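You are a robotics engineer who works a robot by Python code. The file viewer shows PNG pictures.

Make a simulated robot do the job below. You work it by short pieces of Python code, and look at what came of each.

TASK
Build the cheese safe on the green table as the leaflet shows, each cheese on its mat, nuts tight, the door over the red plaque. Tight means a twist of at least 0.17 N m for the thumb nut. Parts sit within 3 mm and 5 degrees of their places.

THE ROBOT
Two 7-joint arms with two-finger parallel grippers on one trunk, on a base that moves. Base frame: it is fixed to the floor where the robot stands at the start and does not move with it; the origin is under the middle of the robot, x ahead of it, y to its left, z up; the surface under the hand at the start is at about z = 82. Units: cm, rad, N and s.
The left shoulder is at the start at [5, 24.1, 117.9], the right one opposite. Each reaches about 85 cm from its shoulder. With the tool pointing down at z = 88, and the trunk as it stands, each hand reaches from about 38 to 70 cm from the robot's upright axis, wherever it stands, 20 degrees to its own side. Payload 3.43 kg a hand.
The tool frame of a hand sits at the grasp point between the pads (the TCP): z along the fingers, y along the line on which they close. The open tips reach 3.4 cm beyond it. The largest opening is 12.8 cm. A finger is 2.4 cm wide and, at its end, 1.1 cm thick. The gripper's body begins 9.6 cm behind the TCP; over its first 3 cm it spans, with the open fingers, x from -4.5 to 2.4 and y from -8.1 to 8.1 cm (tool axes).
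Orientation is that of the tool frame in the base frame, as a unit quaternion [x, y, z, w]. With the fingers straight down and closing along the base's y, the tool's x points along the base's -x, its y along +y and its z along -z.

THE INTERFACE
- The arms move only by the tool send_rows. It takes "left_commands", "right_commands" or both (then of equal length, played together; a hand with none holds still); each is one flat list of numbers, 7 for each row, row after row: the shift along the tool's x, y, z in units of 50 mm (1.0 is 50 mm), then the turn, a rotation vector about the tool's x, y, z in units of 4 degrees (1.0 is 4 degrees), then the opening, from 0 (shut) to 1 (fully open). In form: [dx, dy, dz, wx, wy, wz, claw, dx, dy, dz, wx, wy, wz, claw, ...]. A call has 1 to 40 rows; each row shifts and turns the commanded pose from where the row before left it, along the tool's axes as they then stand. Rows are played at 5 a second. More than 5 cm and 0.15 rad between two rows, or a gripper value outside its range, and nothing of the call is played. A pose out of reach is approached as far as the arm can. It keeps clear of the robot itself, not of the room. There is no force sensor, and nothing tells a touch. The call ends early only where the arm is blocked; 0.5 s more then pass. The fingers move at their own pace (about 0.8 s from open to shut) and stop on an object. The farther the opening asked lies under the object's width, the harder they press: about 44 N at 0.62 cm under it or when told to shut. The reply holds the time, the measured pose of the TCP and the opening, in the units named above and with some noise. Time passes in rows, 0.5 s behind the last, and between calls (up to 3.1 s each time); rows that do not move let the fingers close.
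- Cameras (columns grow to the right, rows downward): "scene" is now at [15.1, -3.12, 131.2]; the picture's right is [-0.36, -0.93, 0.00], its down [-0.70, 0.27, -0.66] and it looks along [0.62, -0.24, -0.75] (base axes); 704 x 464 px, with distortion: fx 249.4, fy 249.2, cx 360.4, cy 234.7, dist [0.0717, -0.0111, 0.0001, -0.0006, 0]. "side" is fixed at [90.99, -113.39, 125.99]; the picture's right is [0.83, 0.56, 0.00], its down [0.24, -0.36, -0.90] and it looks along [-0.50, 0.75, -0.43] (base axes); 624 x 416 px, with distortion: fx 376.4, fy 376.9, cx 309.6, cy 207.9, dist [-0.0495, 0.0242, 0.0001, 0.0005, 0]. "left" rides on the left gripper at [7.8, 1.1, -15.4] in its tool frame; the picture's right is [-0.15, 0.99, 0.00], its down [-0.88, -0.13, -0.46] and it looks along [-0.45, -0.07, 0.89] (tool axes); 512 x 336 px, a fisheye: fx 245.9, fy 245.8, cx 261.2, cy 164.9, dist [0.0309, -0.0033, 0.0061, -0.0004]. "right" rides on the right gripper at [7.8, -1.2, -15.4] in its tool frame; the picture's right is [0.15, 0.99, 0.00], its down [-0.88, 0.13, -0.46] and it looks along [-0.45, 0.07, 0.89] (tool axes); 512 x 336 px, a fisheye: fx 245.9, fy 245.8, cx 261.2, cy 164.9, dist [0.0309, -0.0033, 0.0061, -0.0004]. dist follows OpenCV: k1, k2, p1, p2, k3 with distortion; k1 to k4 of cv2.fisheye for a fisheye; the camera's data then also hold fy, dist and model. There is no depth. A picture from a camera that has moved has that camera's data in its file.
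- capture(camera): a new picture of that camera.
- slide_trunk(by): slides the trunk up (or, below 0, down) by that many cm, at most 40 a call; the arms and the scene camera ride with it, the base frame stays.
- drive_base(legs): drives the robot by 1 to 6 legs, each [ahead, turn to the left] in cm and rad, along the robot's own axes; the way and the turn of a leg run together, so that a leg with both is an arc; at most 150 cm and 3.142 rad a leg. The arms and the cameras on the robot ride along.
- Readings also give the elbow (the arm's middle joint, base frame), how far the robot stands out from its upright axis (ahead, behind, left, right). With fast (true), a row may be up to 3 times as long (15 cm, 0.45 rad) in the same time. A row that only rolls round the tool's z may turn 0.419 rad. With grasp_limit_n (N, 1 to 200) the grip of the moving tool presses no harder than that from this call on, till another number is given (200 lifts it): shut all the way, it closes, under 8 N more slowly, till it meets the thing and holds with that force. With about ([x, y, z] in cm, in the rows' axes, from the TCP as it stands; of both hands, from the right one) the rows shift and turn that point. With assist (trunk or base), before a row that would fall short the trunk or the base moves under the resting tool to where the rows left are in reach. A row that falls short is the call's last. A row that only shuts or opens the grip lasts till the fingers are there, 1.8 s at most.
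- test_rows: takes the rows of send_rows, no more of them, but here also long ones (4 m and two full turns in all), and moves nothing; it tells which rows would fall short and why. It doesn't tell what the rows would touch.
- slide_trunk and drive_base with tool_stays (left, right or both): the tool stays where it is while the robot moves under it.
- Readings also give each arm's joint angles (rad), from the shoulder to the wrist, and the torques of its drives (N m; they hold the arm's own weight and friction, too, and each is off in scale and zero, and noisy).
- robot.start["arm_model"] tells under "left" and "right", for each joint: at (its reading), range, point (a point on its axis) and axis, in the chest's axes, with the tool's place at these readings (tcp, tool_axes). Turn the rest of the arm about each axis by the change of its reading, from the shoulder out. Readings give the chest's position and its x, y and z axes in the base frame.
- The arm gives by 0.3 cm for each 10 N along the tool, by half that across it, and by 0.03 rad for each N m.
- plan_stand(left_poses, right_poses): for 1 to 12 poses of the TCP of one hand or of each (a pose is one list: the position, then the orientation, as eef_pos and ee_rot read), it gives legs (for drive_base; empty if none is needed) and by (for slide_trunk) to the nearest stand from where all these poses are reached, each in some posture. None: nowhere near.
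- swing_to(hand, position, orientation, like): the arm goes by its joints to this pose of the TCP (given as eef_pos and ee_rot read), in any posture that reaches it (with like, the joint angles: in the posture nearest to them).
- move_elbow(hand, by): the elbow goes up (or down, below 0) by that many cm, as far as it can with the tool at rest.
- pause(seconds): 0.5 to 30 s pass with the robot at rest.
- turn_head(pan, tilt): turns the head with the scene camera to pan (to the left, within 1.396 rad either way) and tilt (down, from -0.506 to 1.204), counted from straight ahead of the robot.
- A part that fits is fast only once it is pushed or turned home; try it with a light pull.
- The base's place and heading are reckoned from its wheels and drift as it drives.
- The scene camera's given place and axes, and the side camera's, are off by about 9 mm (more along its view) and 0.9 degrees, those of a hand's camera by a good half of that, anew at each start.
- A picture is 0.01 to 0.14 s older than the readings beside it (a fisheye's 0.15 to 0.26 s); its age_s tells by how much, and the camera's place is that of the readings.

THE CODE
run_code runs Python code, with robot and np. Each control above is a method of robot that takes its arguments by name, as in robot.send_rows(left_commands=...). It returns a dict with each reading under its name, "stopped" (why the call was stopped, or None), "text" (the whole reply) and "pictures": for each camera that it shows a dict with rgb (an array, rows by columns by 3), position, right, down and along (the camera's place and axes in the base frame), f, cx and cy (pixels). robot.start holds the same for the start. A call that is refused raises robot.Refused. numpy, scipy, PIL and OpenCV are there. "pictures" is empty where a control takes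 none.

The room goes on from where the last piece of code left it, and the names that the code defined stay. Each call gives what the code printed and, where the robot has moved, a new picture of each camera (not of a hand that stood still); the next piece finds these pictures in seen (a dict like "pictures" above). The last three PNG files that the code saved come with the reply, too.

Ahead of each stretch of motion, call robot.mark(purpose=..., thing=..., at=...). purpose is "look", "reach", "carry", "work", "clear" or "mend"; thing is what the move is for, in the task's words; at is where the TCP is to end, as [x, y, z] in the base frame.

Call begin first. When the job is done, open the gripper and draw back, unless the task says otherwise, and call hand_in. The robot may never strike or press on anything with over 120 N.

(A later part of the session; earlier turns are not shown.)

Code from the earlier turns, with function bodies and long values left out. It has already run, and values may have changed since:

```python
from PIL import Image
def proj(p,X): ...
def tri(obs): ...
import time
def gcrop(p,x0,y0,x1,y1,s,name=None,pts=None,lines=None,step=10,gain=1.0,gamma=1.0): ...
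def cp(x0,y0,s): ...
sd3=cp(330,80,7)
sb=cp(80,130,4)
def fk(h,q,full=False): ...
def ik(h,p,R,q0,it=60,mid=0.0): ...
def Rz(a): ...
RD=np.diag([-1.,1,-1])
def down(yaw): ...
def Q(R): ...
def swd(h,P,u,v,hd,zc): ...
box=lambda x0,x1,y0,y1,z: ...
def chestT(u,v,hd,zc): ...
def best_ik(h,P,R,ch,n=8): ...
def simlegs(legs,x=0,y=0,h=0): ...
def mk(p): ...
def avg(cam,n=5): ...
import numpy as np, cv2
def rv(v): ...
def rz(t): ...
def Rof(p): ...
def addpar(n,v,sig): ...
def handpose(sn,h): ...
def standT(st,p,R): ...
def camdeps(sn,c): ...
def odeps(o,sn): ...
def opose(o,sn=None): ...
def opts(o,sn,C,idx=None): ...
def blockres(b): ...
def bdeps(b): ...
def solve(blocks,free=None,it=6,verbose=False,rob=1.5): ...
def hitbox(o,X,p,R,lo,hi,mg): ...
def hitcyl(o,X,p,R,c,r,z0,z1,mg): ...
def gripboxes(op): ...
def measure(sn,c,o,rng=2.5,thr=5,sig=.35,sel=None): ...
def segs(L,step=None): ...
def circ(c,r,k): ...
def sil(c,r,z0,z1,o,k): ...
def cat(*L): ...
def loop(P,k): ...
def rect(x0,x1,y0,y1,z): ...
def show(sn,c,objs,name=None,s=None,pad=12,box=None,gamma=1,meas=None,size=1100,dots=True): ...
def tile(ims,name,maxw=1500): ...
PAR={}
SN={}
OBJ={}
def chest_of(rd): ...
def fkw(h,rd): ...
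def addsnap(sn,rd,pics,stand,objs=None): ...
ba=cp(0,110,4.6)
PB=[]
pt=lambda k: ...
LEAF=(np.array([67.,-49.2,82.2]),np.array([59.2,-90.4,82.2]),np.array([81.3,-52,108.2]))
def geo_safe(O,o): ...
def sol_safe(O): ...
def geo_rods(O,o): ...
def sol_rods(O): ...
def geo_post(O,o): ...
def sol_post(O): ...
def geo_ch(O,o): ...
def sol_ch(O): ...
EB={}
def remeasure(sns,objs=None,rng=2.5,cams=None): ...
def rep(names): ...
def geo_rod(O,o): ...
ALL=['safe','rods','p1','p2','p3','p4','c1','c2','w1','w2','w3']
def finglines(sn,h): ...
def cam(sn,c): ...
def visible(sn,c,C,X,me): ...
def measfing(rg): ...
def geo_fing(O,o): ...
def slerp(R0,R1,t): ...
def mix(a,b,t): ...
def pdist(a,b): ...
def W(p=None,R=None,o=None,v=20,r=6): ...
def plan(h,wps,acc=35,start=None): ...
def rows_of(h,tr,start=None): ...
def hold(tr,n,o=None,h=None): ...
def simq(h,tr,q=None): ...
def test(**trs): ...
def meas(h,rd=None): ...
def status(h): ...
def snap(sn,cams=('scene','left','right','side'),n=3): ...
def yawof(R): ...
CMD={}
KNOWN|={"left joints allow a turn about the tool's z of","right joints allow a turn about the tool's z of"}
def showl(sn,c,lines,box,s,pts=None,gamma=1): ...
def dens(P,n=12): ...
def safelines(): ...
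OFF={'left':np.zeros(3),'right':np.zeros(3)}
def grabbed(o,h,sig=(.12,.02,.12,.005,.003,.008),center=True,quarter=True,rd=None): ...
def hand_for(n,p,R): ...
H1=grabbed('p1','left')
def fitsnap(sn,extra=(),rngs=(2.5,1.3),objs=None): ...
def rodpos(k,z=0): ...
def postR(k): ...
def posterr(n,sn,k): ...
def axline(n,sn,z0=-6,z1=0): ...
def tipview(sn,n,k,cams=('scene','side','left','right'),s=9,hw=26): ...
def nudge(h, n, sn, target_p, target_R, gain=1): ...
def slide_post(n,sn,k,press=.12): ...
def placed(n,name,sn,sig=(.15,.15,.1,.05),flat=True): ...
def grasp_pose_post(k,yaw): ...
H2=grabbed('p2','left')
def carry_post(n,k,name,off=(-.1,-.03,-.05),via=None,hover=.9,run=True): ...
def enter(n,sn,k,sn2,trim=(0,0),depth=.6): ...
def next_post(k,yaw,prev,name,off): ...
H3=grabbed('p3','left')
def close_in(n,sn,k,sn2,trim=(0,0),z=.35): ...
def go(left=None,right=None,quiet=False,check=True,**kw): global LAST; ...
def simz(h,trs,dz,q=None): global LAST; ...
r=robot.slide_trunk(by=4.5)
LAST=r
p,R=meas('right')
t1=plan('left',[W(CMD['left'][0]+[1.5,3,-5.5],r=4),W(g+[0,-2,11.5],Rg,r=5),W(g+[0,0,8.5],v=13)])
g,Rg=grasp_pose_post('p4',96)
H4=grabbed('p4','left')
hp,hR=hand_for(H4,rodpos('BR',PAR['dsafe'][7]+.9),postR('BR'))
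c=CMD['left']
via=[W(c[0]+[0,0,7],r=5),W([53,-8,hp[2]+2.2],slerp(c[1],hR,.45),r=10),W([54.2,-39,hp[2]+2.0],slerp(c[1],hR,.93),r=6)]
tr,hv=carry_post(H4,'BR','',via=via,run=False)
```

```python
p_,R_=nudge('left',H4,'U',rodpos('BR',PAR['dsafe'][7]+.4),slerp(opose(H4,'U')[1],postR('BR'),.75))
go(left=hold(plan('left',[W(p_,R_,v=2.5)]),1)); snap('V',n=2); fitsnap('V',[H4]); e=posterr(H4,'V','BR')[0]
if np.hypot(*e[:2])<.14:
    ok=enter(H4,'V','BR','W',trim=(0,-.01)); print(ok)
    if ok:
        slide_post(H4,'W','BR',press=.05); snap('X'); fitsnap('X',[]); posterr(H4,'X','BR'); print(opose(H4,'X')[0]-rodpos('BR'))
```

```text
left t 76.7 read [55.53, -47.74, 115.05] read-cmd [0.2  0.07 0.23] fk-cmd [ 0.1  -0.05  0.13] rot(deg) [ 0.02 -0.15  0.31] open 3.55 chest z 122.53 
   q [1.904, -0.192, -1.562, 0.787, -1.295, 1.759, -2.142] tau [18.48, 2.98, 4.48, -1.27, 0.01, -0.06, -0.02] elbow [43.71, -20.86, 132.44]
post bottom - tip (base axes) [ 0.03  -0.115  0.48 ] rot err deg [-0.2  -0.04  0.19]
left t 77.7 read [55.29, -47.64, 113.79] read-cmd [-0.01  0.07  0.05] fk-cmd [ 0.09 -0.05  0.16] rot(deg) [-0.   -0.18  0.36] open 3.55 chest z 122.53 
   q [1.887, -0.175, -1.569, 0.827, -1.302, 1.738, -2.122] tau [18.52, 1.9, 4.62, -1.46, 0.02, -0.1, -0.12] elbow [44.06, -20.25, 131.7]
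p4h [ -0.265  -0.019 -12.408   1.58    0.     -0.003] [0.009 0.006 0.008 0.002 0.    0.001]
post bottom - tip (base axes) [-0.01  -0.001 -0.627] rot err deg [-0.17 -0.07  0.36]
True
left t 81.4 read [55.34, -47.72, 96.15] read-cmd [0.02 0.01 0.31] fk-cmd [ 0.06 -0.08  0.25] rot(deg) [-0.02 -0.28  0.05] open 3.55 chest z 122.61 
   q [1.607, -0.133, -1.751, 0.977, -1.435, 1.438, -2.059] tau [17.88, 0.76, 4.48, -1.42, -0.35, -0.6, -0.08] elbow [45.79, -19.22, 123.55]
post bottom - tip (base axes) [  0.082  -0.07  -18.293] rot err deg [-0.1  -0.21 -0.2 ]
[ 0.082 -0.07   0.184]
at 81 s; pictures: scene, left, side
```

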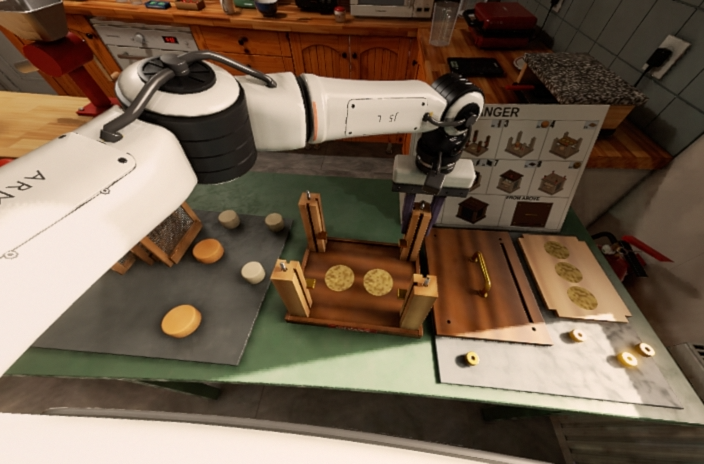

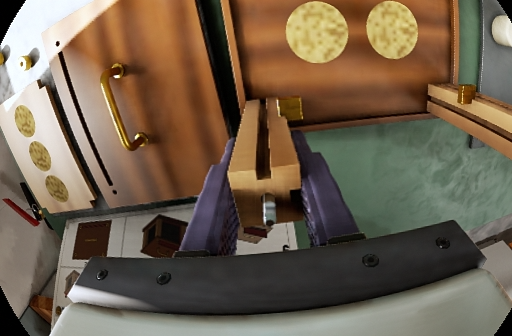

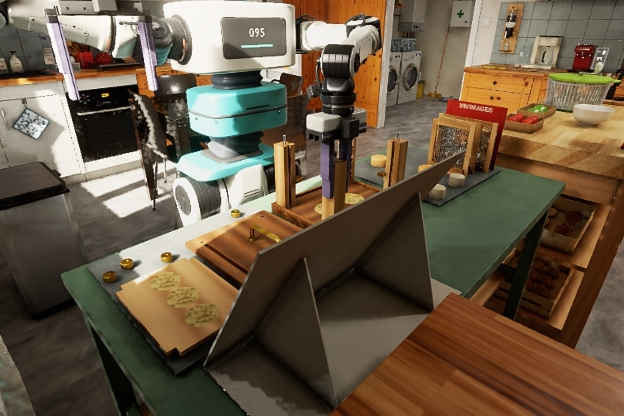

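```python
def leafview(sn,c,name,u=(-.02,1.02),v=(-.02,1.02),W_=1300,gam=.7):
    a,b,d=LF; H_=int(W_*(v[1]-v[0])*np.linalg.norm(d-a)/((u[1]-u[0])*np.linalg.norm(b-a)))
    g=np.stack(np.meshgrid(np.linspace(*u,W_),np.linspace(v[1],v[0],H_)),-1); X=a+(b-a)*g[...,:1]+(d-a)*g[...,1:]
    C=cam(sn,c); uv=proj(C,X).astype(np.float32); im=cv2.remap(C['rgb'],uv[...,0],uv[...,1],cv2.INTER_LANCZOS4).astype(float)
    im=np.clip(255*(im/np.percentile(im,90)*.9)**gam,0,255).astype(np.uint8)
    if name: Image.fromarray(im).save(name)
    return im
LF=LEAF
leafview('X','left','a.png',v=(-.02,.5),W_=1400); leafview('N','left','b.png'); leafview('U','left','c.png',v=(-.02,.7))
t0=time.time()
KEEP=list('ABCDEHIJLMNQRSTUX')
def active():
    out=[]
    for (s_,c,o),b in EB.items():
        if s_ not in KEEP: continue
        if c in('side','right') and s_ not in 'ABS' and not OBJ[o].get('held') and not (o[0]=='q' and s_ in 'IMR'): continue
        if c=='scene' and s_ in 'DHLQT' and not OBJ[o].get('held'): continue
        out.append(b)
    return out
solve(PB+active(),it=3,verbose=True); print(time.time()-t0)
rep(['m_left','m_right','m_scene','m_side','safe','dsafe','dpost','dbig','dsmall','c1','c2','w1','w2','w3','qFL','qBL','qFR'])
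for s_,n,k in(('H',H1,'FL'),('L',H2,'BL'),('Q',H3,'FR'),('X',H4,'BR')): print(k,opose(n,s_)[0]-rodpos(k))
```

```text
solve: N 521 rms 1.031 its 3
22.701695442199707
m_left [-0.423 -0.249  0.709 -0.003  0.    -0.008  0.002] [0.01  0.026 0.034 0.    0.    0.    0.   ]
m_right [ 0.315 -0.118 -0.559 -0.    -0.    -0.003  0.002] [0.019 0.034 0.049 0.001 0.001 0.001 0.001]
m_scene [-0.595 -0.019 -0.739  0.01   0.009 -0.013  0.002] [0.03  0.035 0.046 0.001 0.001 0.001 0.001]
m_side [ 0.261 -0.062 -0.354 -0.015  0.004 -0.001 -0.002] [0.125 0.064 0.169 0.001 0.001 0.001 0.002]
safe [ 49.477 -34.771  83.598  -0.22 ] [0.02  0.019 0.034 0.001]
dsafe [11.03  14.008  0.825  0.773 -1.6    8.292 11.337 18.488  0.301  4.505  3.411] [0.008 0.009 0.005 0.009 0.1   0.006 0.007 0.044 0.002 0.005 0.003]
dpost [ 1.797 16.462  0.356  0.6    1.305  3.184  7.3    7.876  0.359  0.019] [0.001 0.012 0.002 0.    0.005 0.005 0.    0.01  0.003 0.002]
dbig [2.914 2.427] [0.003 0.01 ]
dsmall [2.203 2.879] [0.003 0.009]
c1 [44.07   1.296 82.81 ] [0.019 0.027 0.037]
c2 [60.927  0.712 82.824] [0.023 0.03  0.038]
w1 [ 53.524 -10.776  82.802] [0.019 0.024 0.035]
w2 [70.784 -2.093 82.793] [0.026 0.032 0.037]
w3 [ 68.586 -14.027  82.83 ] [0.024 0.028 0.036]
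qFL [ 43.882 -21.935  83.643  -1.81 ] [0.018 0.02  0.034 0.002]
qBL [ 60.068 -25.54   83.678   2.928] [0.022 0.023 0.035 0.003]
qFR [ 38.876 -44.008  83.7    -0.214] [0.022 0.019 0.035 0.003]
FL [-0.021 -0.094 -0.023]
BL [ 0.021 -0.068  0.07 ]
FR [-0.026  0.028  0.068]
BR [ 0.046 -0.072  0.177]
at 81 s; pictures: a.png, b.png, c.png
```

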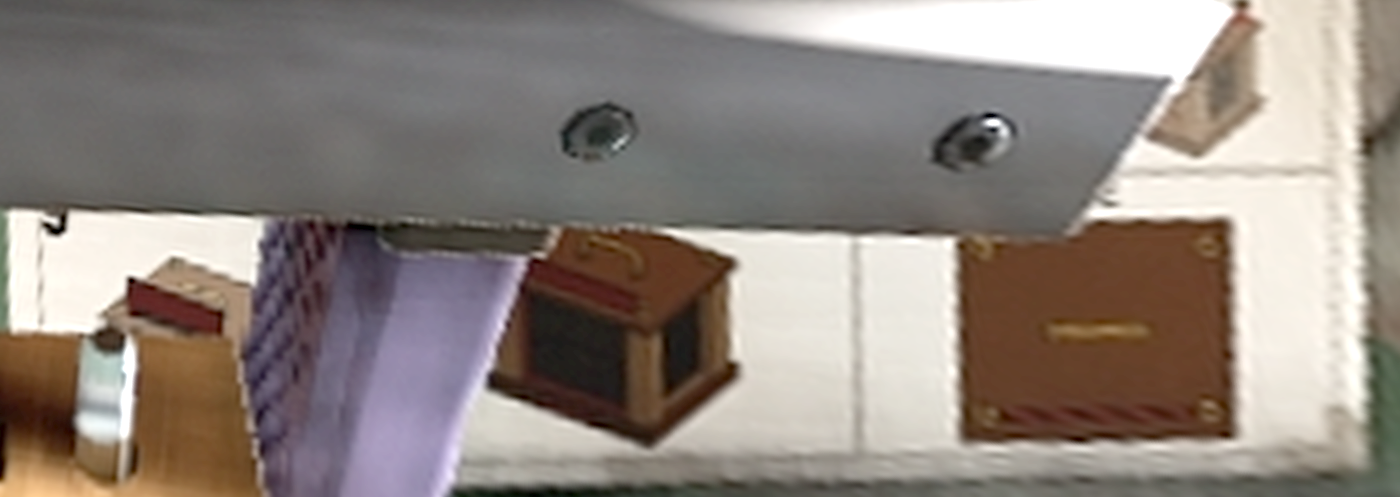

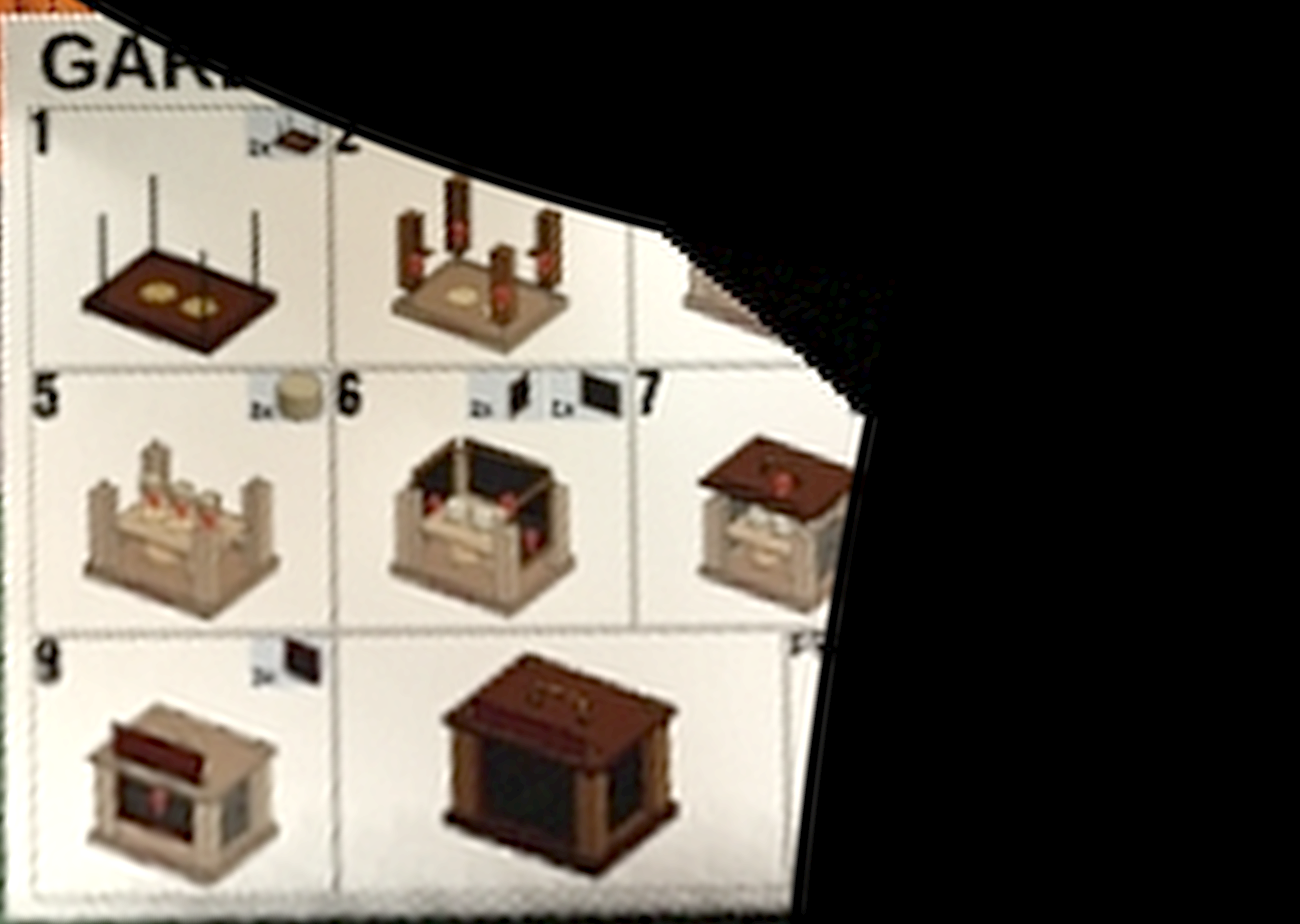

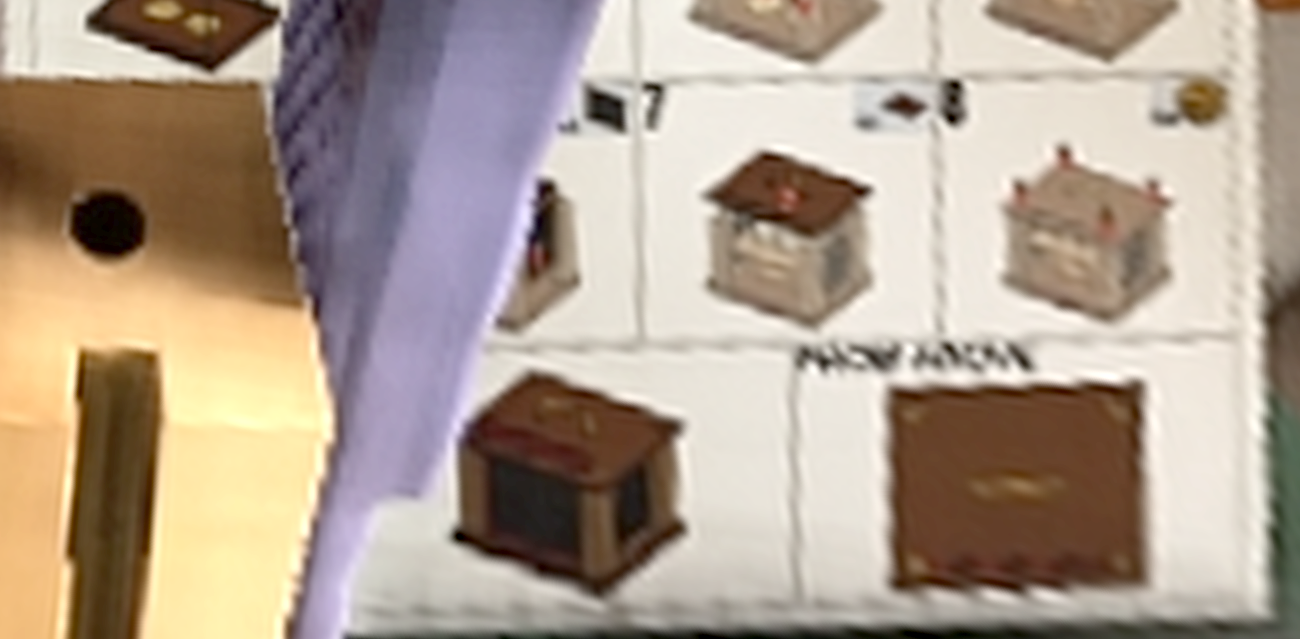

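```python
gcrop(cam('M','left'),0,50,215,300,5.4,'a.png',step=20)
tile([gcrop(cam('S','left'),0,0,215,175,6.5,step=20)],'b.png')
tile([gcrop(cam('R','left'),65,110,215,260,8,step=20)],'c.png')
```

```text
at 81 s; pictures: a.png, b.png, c.png
```

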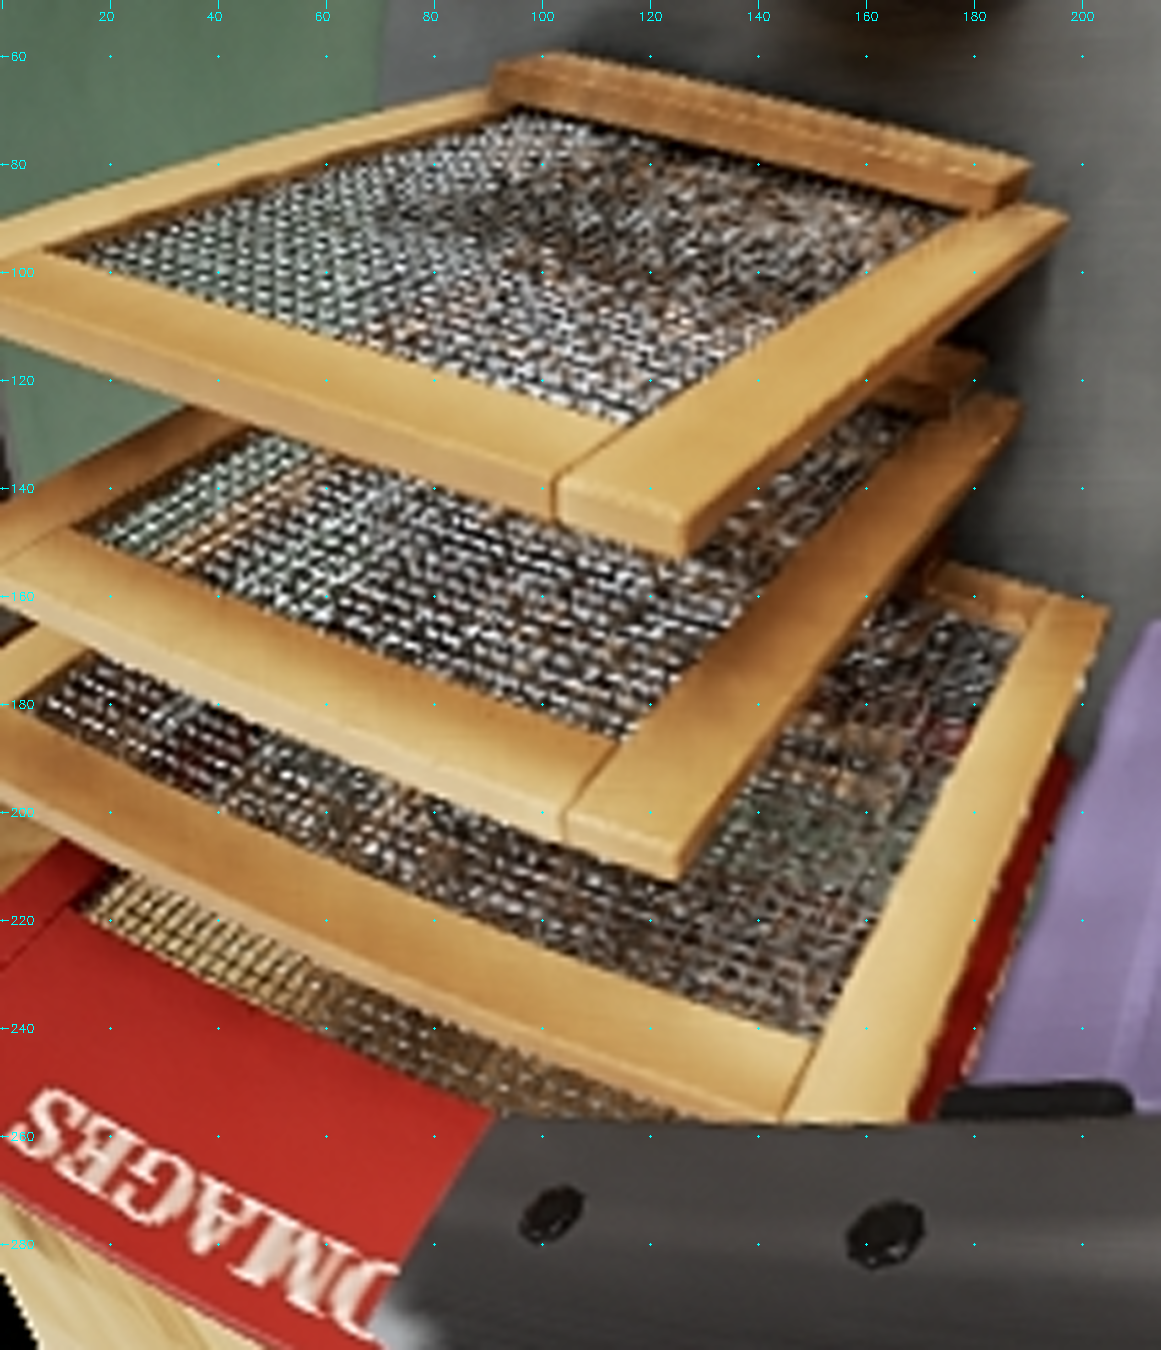

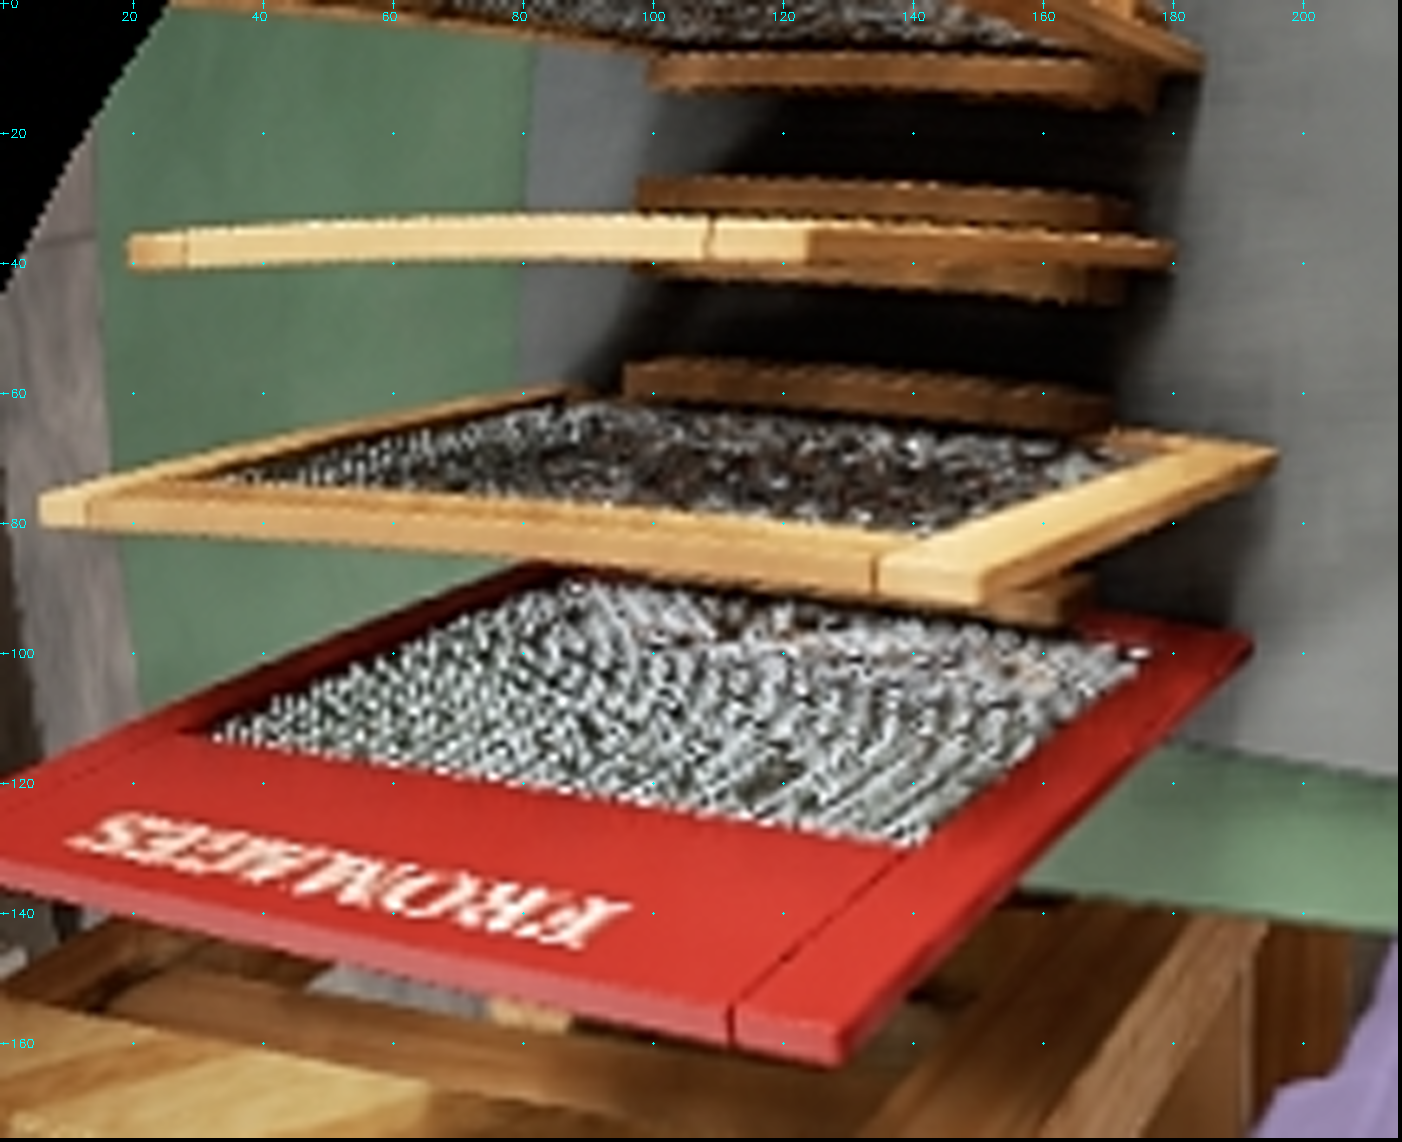

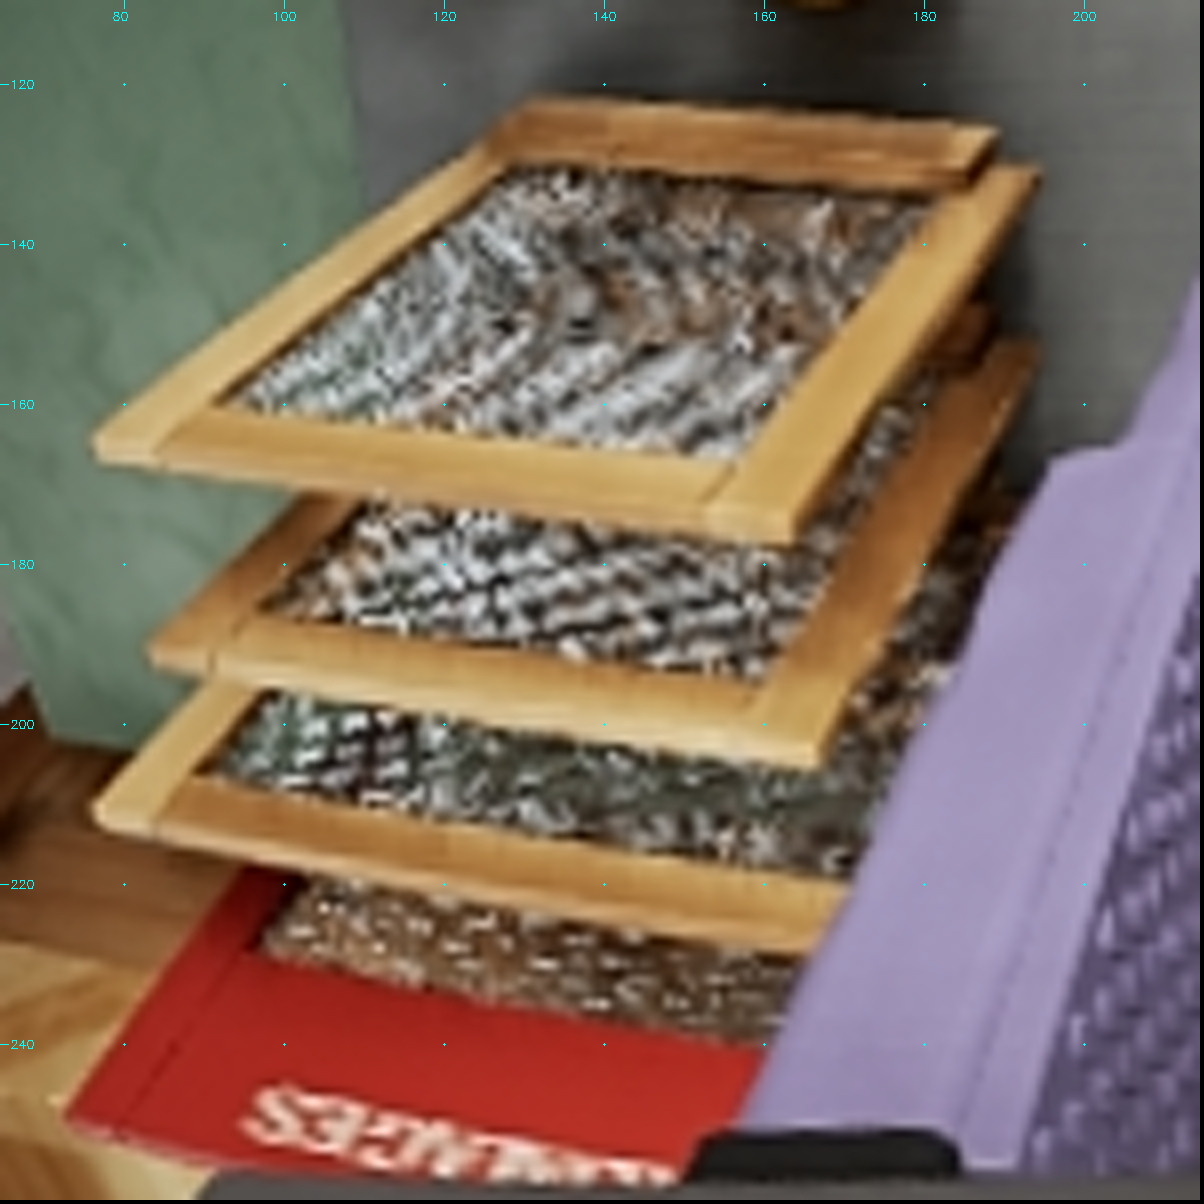

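```python
rC=cp(65,110,8); mC=cp(0,50,5.4); sC=cp(0,0,6.5)
Rl,Ml,Sl,Bs=cam('R','left'),cam('M','left'),cam('S','left'),cam('B','scene')
PC={'s1':([(Rl,rC(95,450)),(Bs,ba(672,205))],[(Rl,rC(793,535)),(Ml,mC(683,540)),(Bs,ba(430,420))]),
's2':([(Rl,rC(150,657)),(Bs,ba(568,195)),(Sl,sC(128,252))],[(Rl,rC(820,755)),(Ml,mC(676,868)),(Bs,ba(300,408)),(Sl,sC(808,245))]),
'bk':([(Rl,rC(95,815)),(Sl,sC(40,510)),(Bs,ba(515,145))],[(Sl,sC(980,588)),(Bs,ba(95,457))]),
'dr':([(Rl,rC(65,1118)),(Bs,ba(323,40)),(cam('A','side'),sd3(1243,200))],[(Sl,sC(840,1045)),(cam('A','scene'),sb(145,310)),(cam('A','side'),sd3(828,135))])}
def geo_pan(O,o):
    w,t,H,sw,tr_,br_=PAR[O['par'][1]]; L=[]
    for s in(-1,1):
        L+=[((x,s*t,0),(x,s*t,H),16) for x in(-w,w)]+[((-w,s*t,z),(w,s*t,z),18) for z in(0,H)]
    L+=[((x,-t,z),(x,t,z),2) for x in(-w,w) for z in(0,H)]
    return segs(L)
def sol_pan(O):
    w,t,H,sw,tr_,br_=PAR[O['par'][1]]; return [('box',(-w,-t,0),(w,t,H))]
for k,(f,n) in PC.items():
    a,ea=tri(f); b,eb=tri(n); print(k,a,b,np.linalg.norm(a-b),np.degrees(np.arctan2(*(a-b)[1::-1])),np.abs(ea+eb).max())
    m=(a+b)/2; dn={'s1':'dside','s2':'dside','bk':'dback','dr':'ddoor'}[k]
    addpar(dn,[np.linalg.norm(a-b)/2,.28,m[2]-82.7,1.8,1.8,1.8],[.3,.1,.5,1e-7,1e-7,1e-7])
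    addpar(k,[m[0],m[1],82.7,np.arctan2(*(a-b)[1::-1]),0,0],[.5,.5,.1,.05,.02,.02]); OBJ[k]=dict(par=[k,dn],geo=geo_pan,solid=sol_pan,nearw=.4)
PAN=['s1','s2','bk','dr']; ALL+=PAN
for s_ in SN: SN[s_]['objs']+=PAN
def geo_rack(O,o): return segs([((0,0,0),(0,0,.1),1)])
for k in PAN[:3]:
    OBJ['rack'+k]=dict(par=[k+'0'],geo=geo_rack,solid=lambda O:[('box',(-6.3,-1.4,0),(6.3,1.4,1.7))]); addpar(k+'0',PAR[k][:4],1e-7)
    for s_ in SN: SN[s_]['objs']+=['rack'+k]
VW=[(s_,'left') for s_ in 'ABMRST']+[(s_,'scene') for s_ in 'ABLS']+[('A','side')]
for rg in(3,2,1.3):
    for s_,c in VW:
        for o in PAN:
            b=measure(s_,c,o,rg)
            if b: EB[(s_,c,o)]=b
    solve([b for b in EB.values() if b['o'] in PAN],free=PAN+['dside','dback','ddoor'],it=4,verbose=True)
rep(PAN+['dside','dback','ddoor'])
show('M','left',PAN,'a.png',size=1100); show('S','left',PAN,'b.png',size=1200); show('S','scene',PAN,'c.png',size=1000)
```

```text
s1 [71.827  6.121 98.906] [58.268  9.098 98.967] 13.88224507781123 -12.381312921254317 1.3
s2 [72.775 10.467 98.834] [59.205 13.504 98.88 ] 13.905904892325132 -12.6167327102581 2.0
bk [76.702 14.093 98.839] [57.213 18.421 98.926] 19.963309243945872 -12.520689066654285 1.6
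dr [ 77.838  18.723 102.992] [ 58.201  23.096 102.963] 20.11747879746288 -12.553016097246347 0.6
solve: N 42 rms 1.785 its 4
solve: N 42 rms 1.607 its 4
solve: N 42 rms 1.436 its 4
s1 [65.058  7.615 82.755 -0.225  0.004 -0.005] [0.014 0.012 0.038 0.001 0.001 0.001]
s2 [65.982 11.939 82.66  -0.222 -0.002  0.001] [0.014 0.014 0.037 0.001 0.001 0.001]
bk [66.937 16.203 82.589 -0.212 -0.002  0.001] [0.019 0.012 0.027 0.001 0.001 0.001]
dr [68.02  20.791 82.788 -0.226 -0.008 -0.   ] [0.022 0.019 0.057 0.001 0.001 0.001]
dside [ 7.006  0.3   16.214  1.8    1.8    1.8  ] [0.007 0.003 0.038 0.    0.    0.   ]
dback [10.093  0.279 16.328  1.8    1.8    1.8  ] [0.014 0.004 0.028 0.    0.    0.   ]
ddoor [10.031  0.222 20.25   1.8    1.8    1.8  ] [0.013 0.006 0.058 0.    0.    0.   ]
at 81 s; pictures: a.png, b.png, c.png
```

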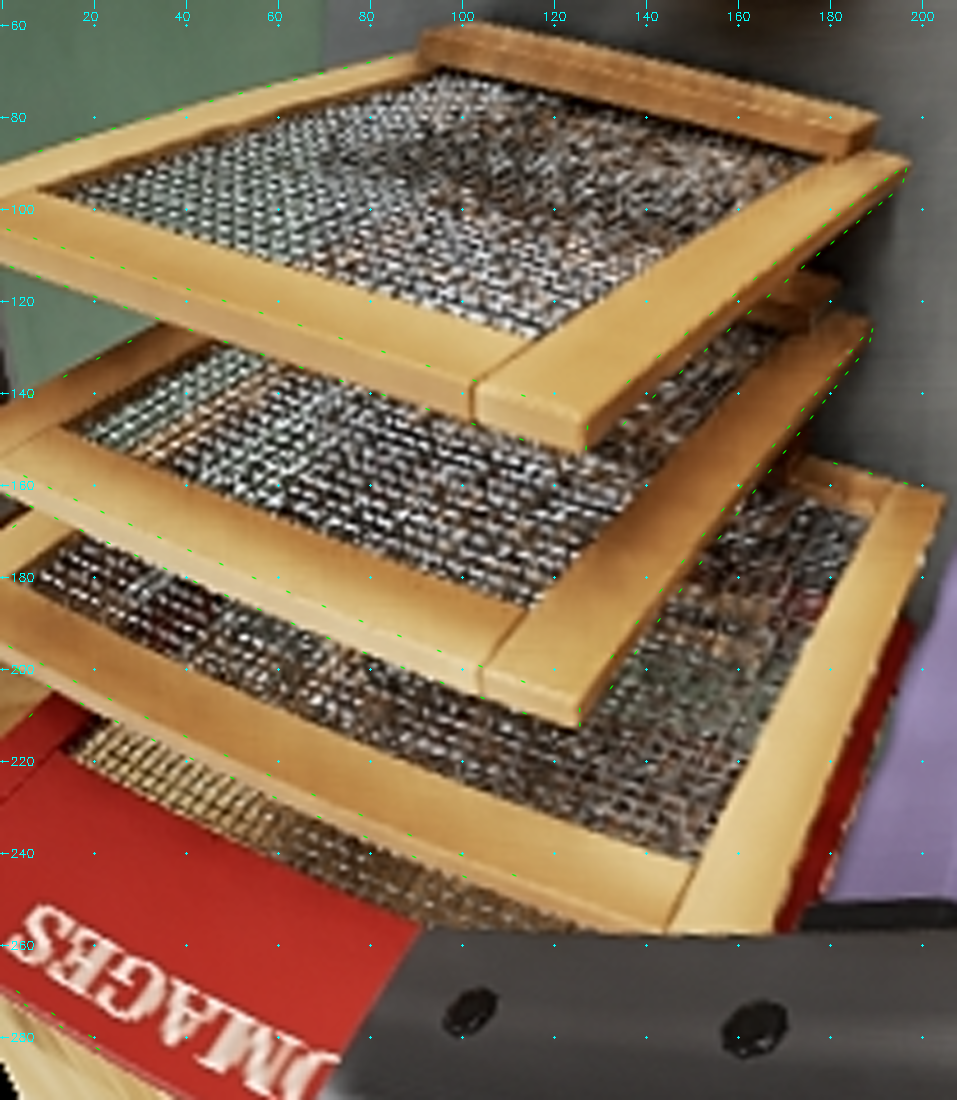

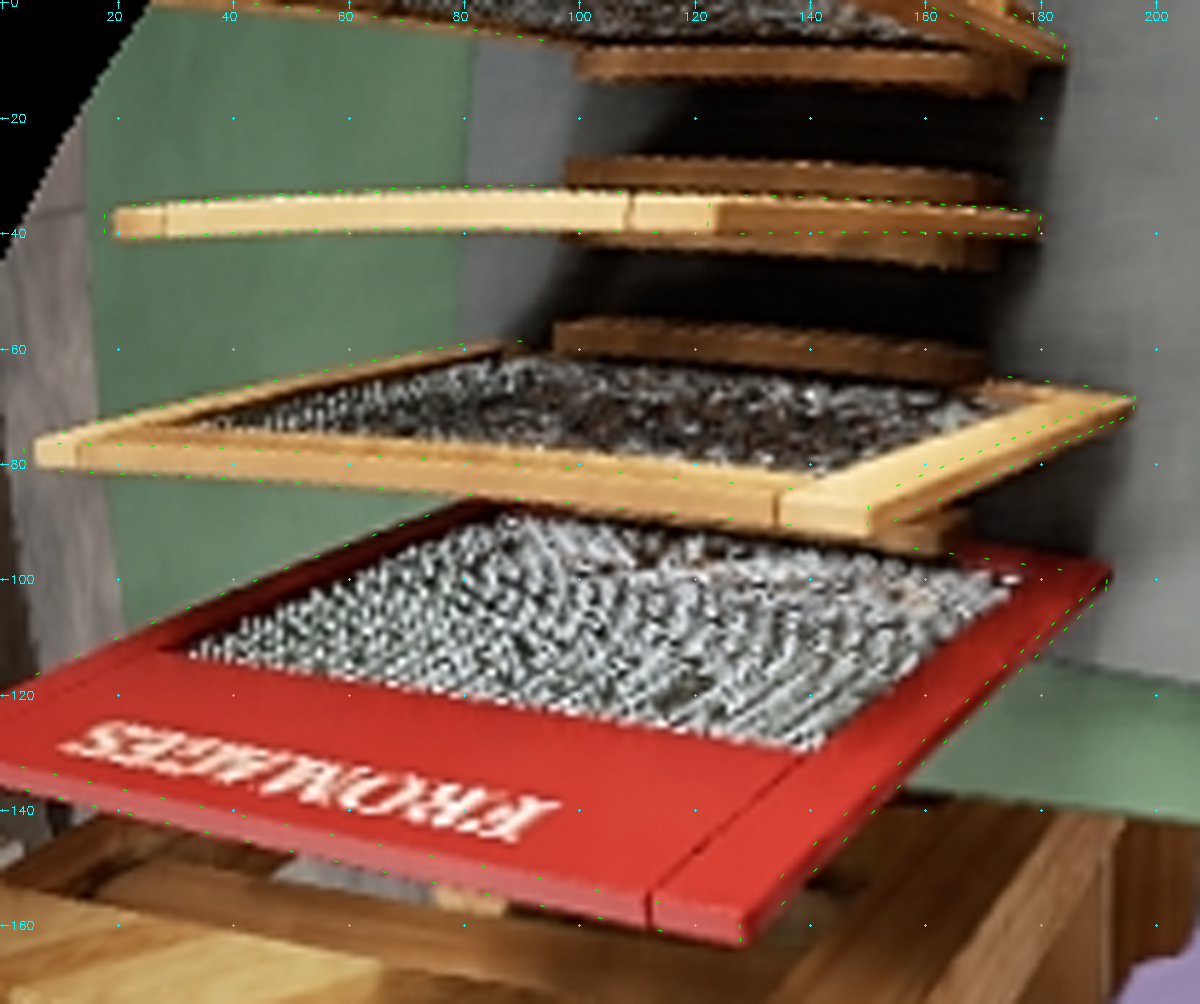

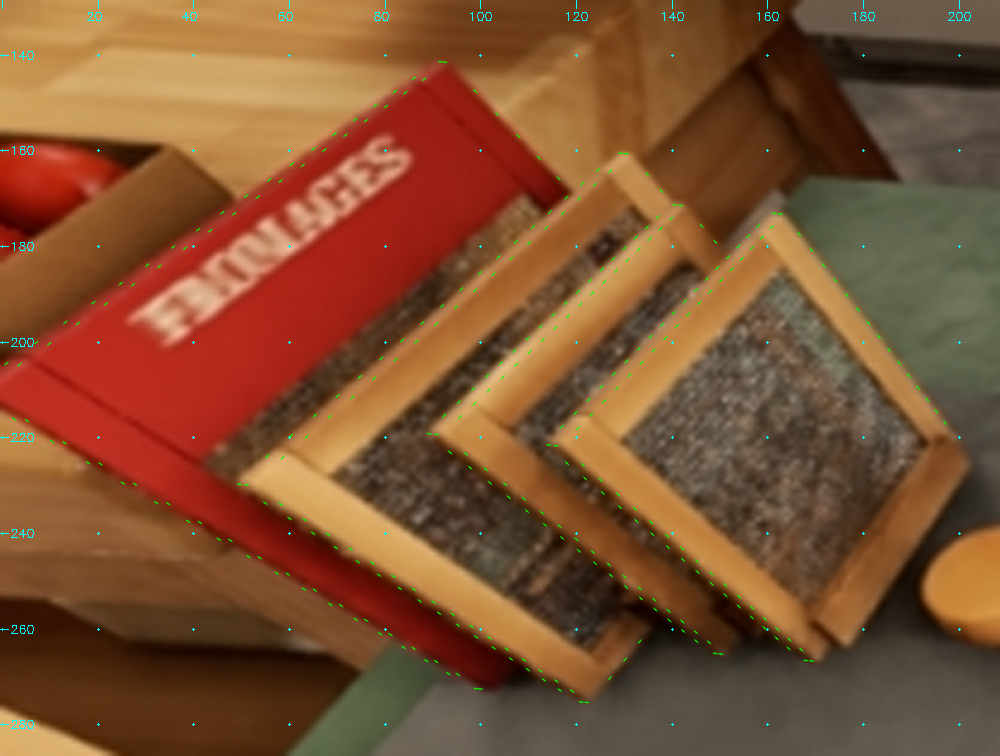

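```python
def gpts(h,op):
    w=op/2; P=[]
    def bx(lo,hi,st=1.0):
        g=np.stack(np.meshgrid(*[np.linspace(a,b,max(2,int(np.ceil((b-a)/st))+1)) for a,b in zip(lo,hi)]),-1).reshape(-1,3); return g
    F=[];Bd=[]
    for s in(-1,1):
        F+=[bx((-1.2,w,-.6),(1.2,w+1.1,3.4))*[1,s,1],bx((-1.2,w,-8.3),(1.2,w+1.6,-.6))*[1,s,1]]; Bd+=[bx((-1.4,w,-9.6),(1.4,w+1.8,-8.2))*[1,s,1]]
    y=1.15 if h=='left' else -1.15
    Bd+=[bx((-2.4,-8.1,-12.6),(2.4,8.1,-9.6),1.2),bx((-3.3,-8.3,-16.5),(3.3,8.3,-12.6),1.6),bx((-4.5,-2.5,-14),(-2.4,2.5,-9.6),1.2),bx((6,y-2,-19.5),(11,y+2,-14),1.5),bx((-4.5,-4.5,-28),(4.5,4.5,-16.5),2.2)]
    return np.vstack(F),np.vstack(Bd)
def sdist(o,X):
    p,R=opose(o); Y=(X-p)@R; d=np.full(len(X),1e3)
    for s in OBJ[o]['solid'](OBJ[o]):
        if s[0]=='box':
            lo,hi=np.array(s[1]),np.array(s[2]); q=np.abs(Y-(lo+hi)/2)-(hi-lo)/2
        else: q=np.c_[np.hypot(Y[:,0]-s[1][0],Y[:,1]-s[1][1])-s[2],np.abs(Y[:,2]-(s[3]+s[4])/2)-(s[4]-s[3])/2]
        d=np.minimum(d,np.linalg.norm(np.maximum(q,0),axis=1)+np.minimum(q.max(1),0))
    return d
def heldpts(n):
    d=PAR[n]; Rl=rv([d[4],d[5],0])@rz(d[3]) if len(d)==6 else np.eye(3); P=[]
    for s in OBJ[n]['solid'](OBJ[n]):
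        if s[0]=='box': g=np.stack(np.meshgrid(*[np.linspace(a,b,max(2,int(np.ceil((b-a)/.8))+1)) for a,b in zip(s[1],s[2])]),-1).reshape(-1,3)
        else: g=np.vstack([circ((s[1][0],s[1][1],z),s[2],16)[0] for z in(s[3],s[4])])
        P.append(g)
    return (np.vstack(P)@Rl.T+d[:3])@OBJ[n]['G'].T
EXTRA=['racks1','racks2','rackbk']
def clear(h,tr,skip=(),held=None,op=None,lim=3.0,upto=None):
    res={}; T=[CMD[h]]+list(tr); T=[m for a,b in zip(T[:-1],T[1:]) for m in(mix(a,b,.5),b)]; HP=heldpts(held) if held else None
    for i,(p,R,o) in enumerate(T[:upto]):
        F,Bd=gpts(h,op if op is not None else o); sets={'fing':F@R.T+p,'body':Bd@R.T+p}
        if held: sets['held']=HP@R.T+p
        for n in ALL+EXTRA:
            if n in skip or OBJ[n].get('held') or np.linalg.norm(opose(n)[0][:2]-p[:2])>38: continue
            for k,X in sets.items():
                d=sdist(n,X).min()
                if d<res.get((k,n),(lim,))[0]: res[(k,n)]=(round(float(d),1),i//2)
    print(' clearances',sorted(res.items(),key=lambda x:x[1][0])); return res
placed(H4,'qBR','X'); PAR['qBR'][2]=83.7
ZSL=82.72; SY=np.degrees(PAR['safe'][3]); RC=down(SY+90)
OFF['left']=np.array([.08,.02,-.1])
c=CMD['left']; g=np.r_[PAR['c1'][:2],ZSL+.5+3.4]-OFF['left']
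CMD['left']=(c[0],c[1],5.6)
tr=plan('left',[W(c[0]+[0,0,14],r=4.5),W([50,-16,109],slerp(c[1],RC,.65),7.5,r=10),W(g+[0,0,11],RC,8.2,r=8),W(g,v=13)]); simq('left',tr); clear('left',tr)
CMD['left']=c; print(test(left=tr))
```

```text
sim left rows 23 maxerr 0.00 margins [0.99 0.27 0.52 0.2  0.99 0.37 0.92] end [ 1.58  1.55 -2.05  2.23 -1.87  1.2  -0.85]
 clearances [(('fing', 'qBR'), (1.0, 2)), (('fing', 'c1'), (1.2, 22)), (('fing', 'rods'), (2.5, 3))]
every row is in reach
at 81 s; pictures: scene, side
```

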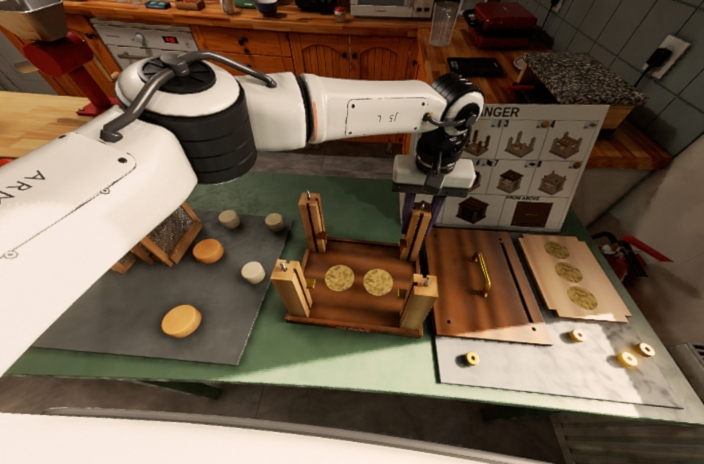

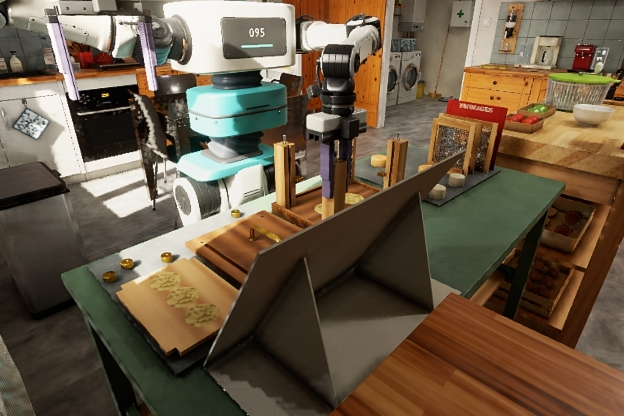

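```python
robot.mark(purpose='clear',thing='fourth post',at=(c[0]+[0,0,11]).round(1).tolist())
go(left=hold([],1,o=5.6,h='left'),quiet=True)
robot.mark(purpose='reach',thing='first big cheese',at=g.round(1).tolist())
go(left=hold(hold(tr,1),1,o=0),grasp_limit_n=8,check=False)
def grabbed_round(o,h,sig=(.15,.03,.12)):
    hp,hR=meas(h); l=(hR@RD).T@(opose(o)[0]-hp); print('in hand before squeeze',l); l[1]=0
    n=o+'h'; addpar(n,np.r_[l,0,0,0],list(sig)+[1e-7,1e-7,1e-7]); O=dict(OBJ[o]); O.update(par=[n]+O['par'][1:],held=h,G=RD); OBJ[n]=O; ALL[ALL.index(o)]=n; return n
HC=grabbed_round('c1','left'); snap('a'); fitsnap('a',[HC,'qBR']); rep([HC,'h_left@a','qBR']); print(PAR['qBR'][:3]-rodpos('BR'),np.degrees(PAR['qBR'][3]-PAR['safe'][3]))
show('a','left',[HC],'a.png',size=600)
```

```text
left t 89.1 read [44.03, 1.28, 86.8] read-cmd [0.04 0.   0.08] fk-cmd [ 0.2  -0.02 -0.09] rot(deg) [ 0.05 -0.39  0.11] open 5.63 chest z 122.48 
   q [1.534, 1.559, -2.007, 2.234, -1.883, 1.201, -0.84] tau [6.52, -0.47, 5.08, 1.13, 0.07, 0.01, -0.08] elbow [25.99, 22.61, 121.79]
in hand before squeeze [ 0.008  0.071 -3.903]
c1h [ 0.031  0.005 -3.841  0.     0.     0.   ] [0.012 0.008 0.024 0.    0.    0.   ]
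h_left@a [-0.063 -0.056 -0.064 -0.001  0.     0.002] [0.011 0.012 0.018 0.001 0.001 0.001]
qBR [ 55.101 -47.648  83.726   1.362] [0.019 0.02  0.02  0.006]
[ 0.    -0.006  0.128] 90.60429666320074
at 89 s; pictures: scene, left, side, a.png
```

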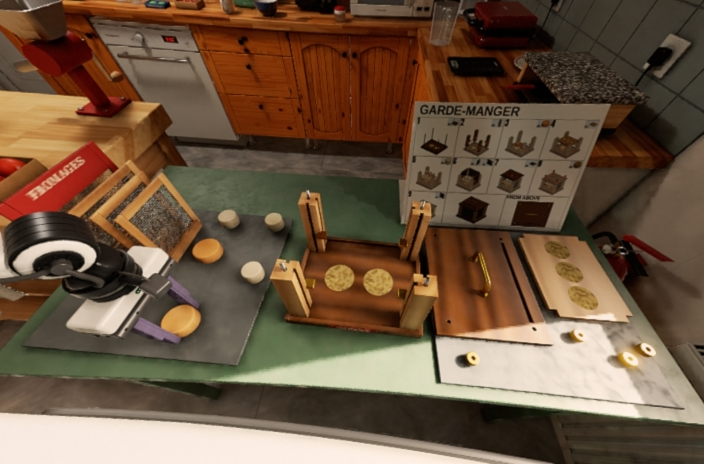

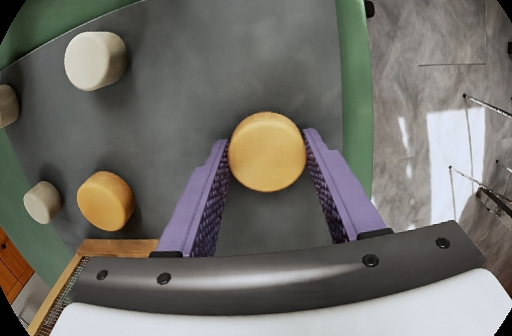

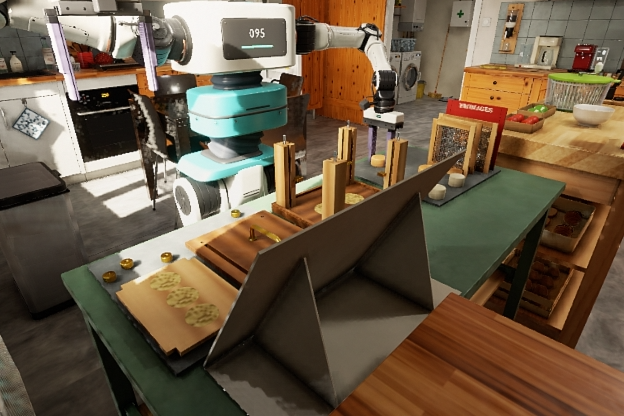

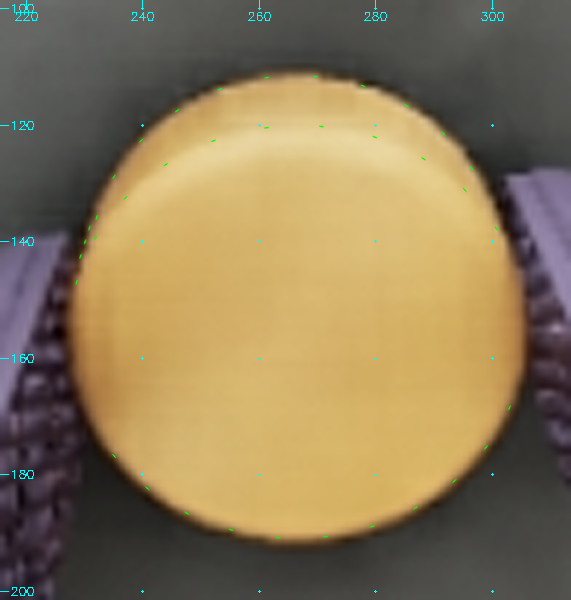

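```python
c=CMD['left']; CMD['left']=(c[0]+[.06,-.04,-.05],rv([0,-.005,.003])@c[1],c[2]); OFF['left']=np.zeros(3)
def S2W(x,y,z): p,R=opose('safe'); return p+R@[x,y,0]+[0,0,z-p[2]]
def carry_cheese(n,tgt,name,zt=105,hover=.7,off=(0,0,.1),run=True):
    hp,hR=hand_for(n,tgt+[0,0,hover],RC@RD); c=CMD['left']; hv=hp-np.array(off); l=opose('safe')[1].T@(hv-opose('safe')[0])
    tr=plan('left',[W(c[0]+[0,0,7],r=5),W(S2W(0,21,zt),hR,r=8),W(S2W(l[0],l[1],zt),r=min(7,(zt-hv[2])*.6)),W(hv,v=12)]); simq('left',tr); res=clear('left',tr,held=n,op=LAST['left_opening'])
    if run:
        assert all(v[0]>.9 or k[1]=='safe' or k[1]=='shelfP' for k,v in res.items())
        robot.mark(purpose='carry',thing=name,at=(hp-[0,0,hover]).round(1).tolist()); go(left=hold(tr,1))
ZF=83.68
matR=S2W(0,-4.505,ZF+.1); matL=S2W(0,4.505,ZF+.1)
carry_cheese(HC,matR,'first big cheese onto the right mat')
snap('b'); fitsnap('b',[HC]); rep([HC,'h_left@b']); print(opose(HC,'b')[0]-matR)
show('b','left',[HC,'safe'],'a.png',size=1000)
```

```text
sim left rows 22 maxerr 0.00 margins [1.17 0.57 0.58 0.21 0.99 0.4  2.14] end [ 1.52  0.17 -1.85  1.58 -1.63  1.29 -0.15]
 clearances [(('held', 'safe'), (0.9, 21)), (('fing', 'safe'), (1.2, 21)), (('body', 'qFR'), (1.8, 21)), (('body', 'qBR'), (1.8, 21)), (('fing', 'qFR'), (2.5, 19)), (('fing', 'qBR'), (2.5, 19)), (('fing', 'qFL'), (2.9, 10)), (('fing', 'qBL'), (3.0, 11))]
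left t 93.9 read [48.33, -39.26, 88.33] read-cmd [-0.16 -0.06  0.11] fk-cmd [-0.06 -0.04  0.14] rot(deg) [-0.25  0.08  0.09] open 5.66 chest z 122.65 
   q [1.592, 0.147, -1.937, 1.576, -1.55, 1.203, -0.154] tau [17.74, 0.15, 6.43, -0.03, 0.06, -0.03, -0.05] elbow [48.07, -11.02, 122.63]
c1h [ 0.029  0.009 -3.832  0.     0.     0.   ] [0.008 0.006 0.017 0.    0.    0.   ]
h_left@b [ 0.055  0.009  0.046 -0.001  0.     0.001] [0.004 0.003 0.01  0.    0.001 0.   ]
[-0.075 -0.119  0.76 ]
at 94 s; pictures: scene, left, side, a.png
```

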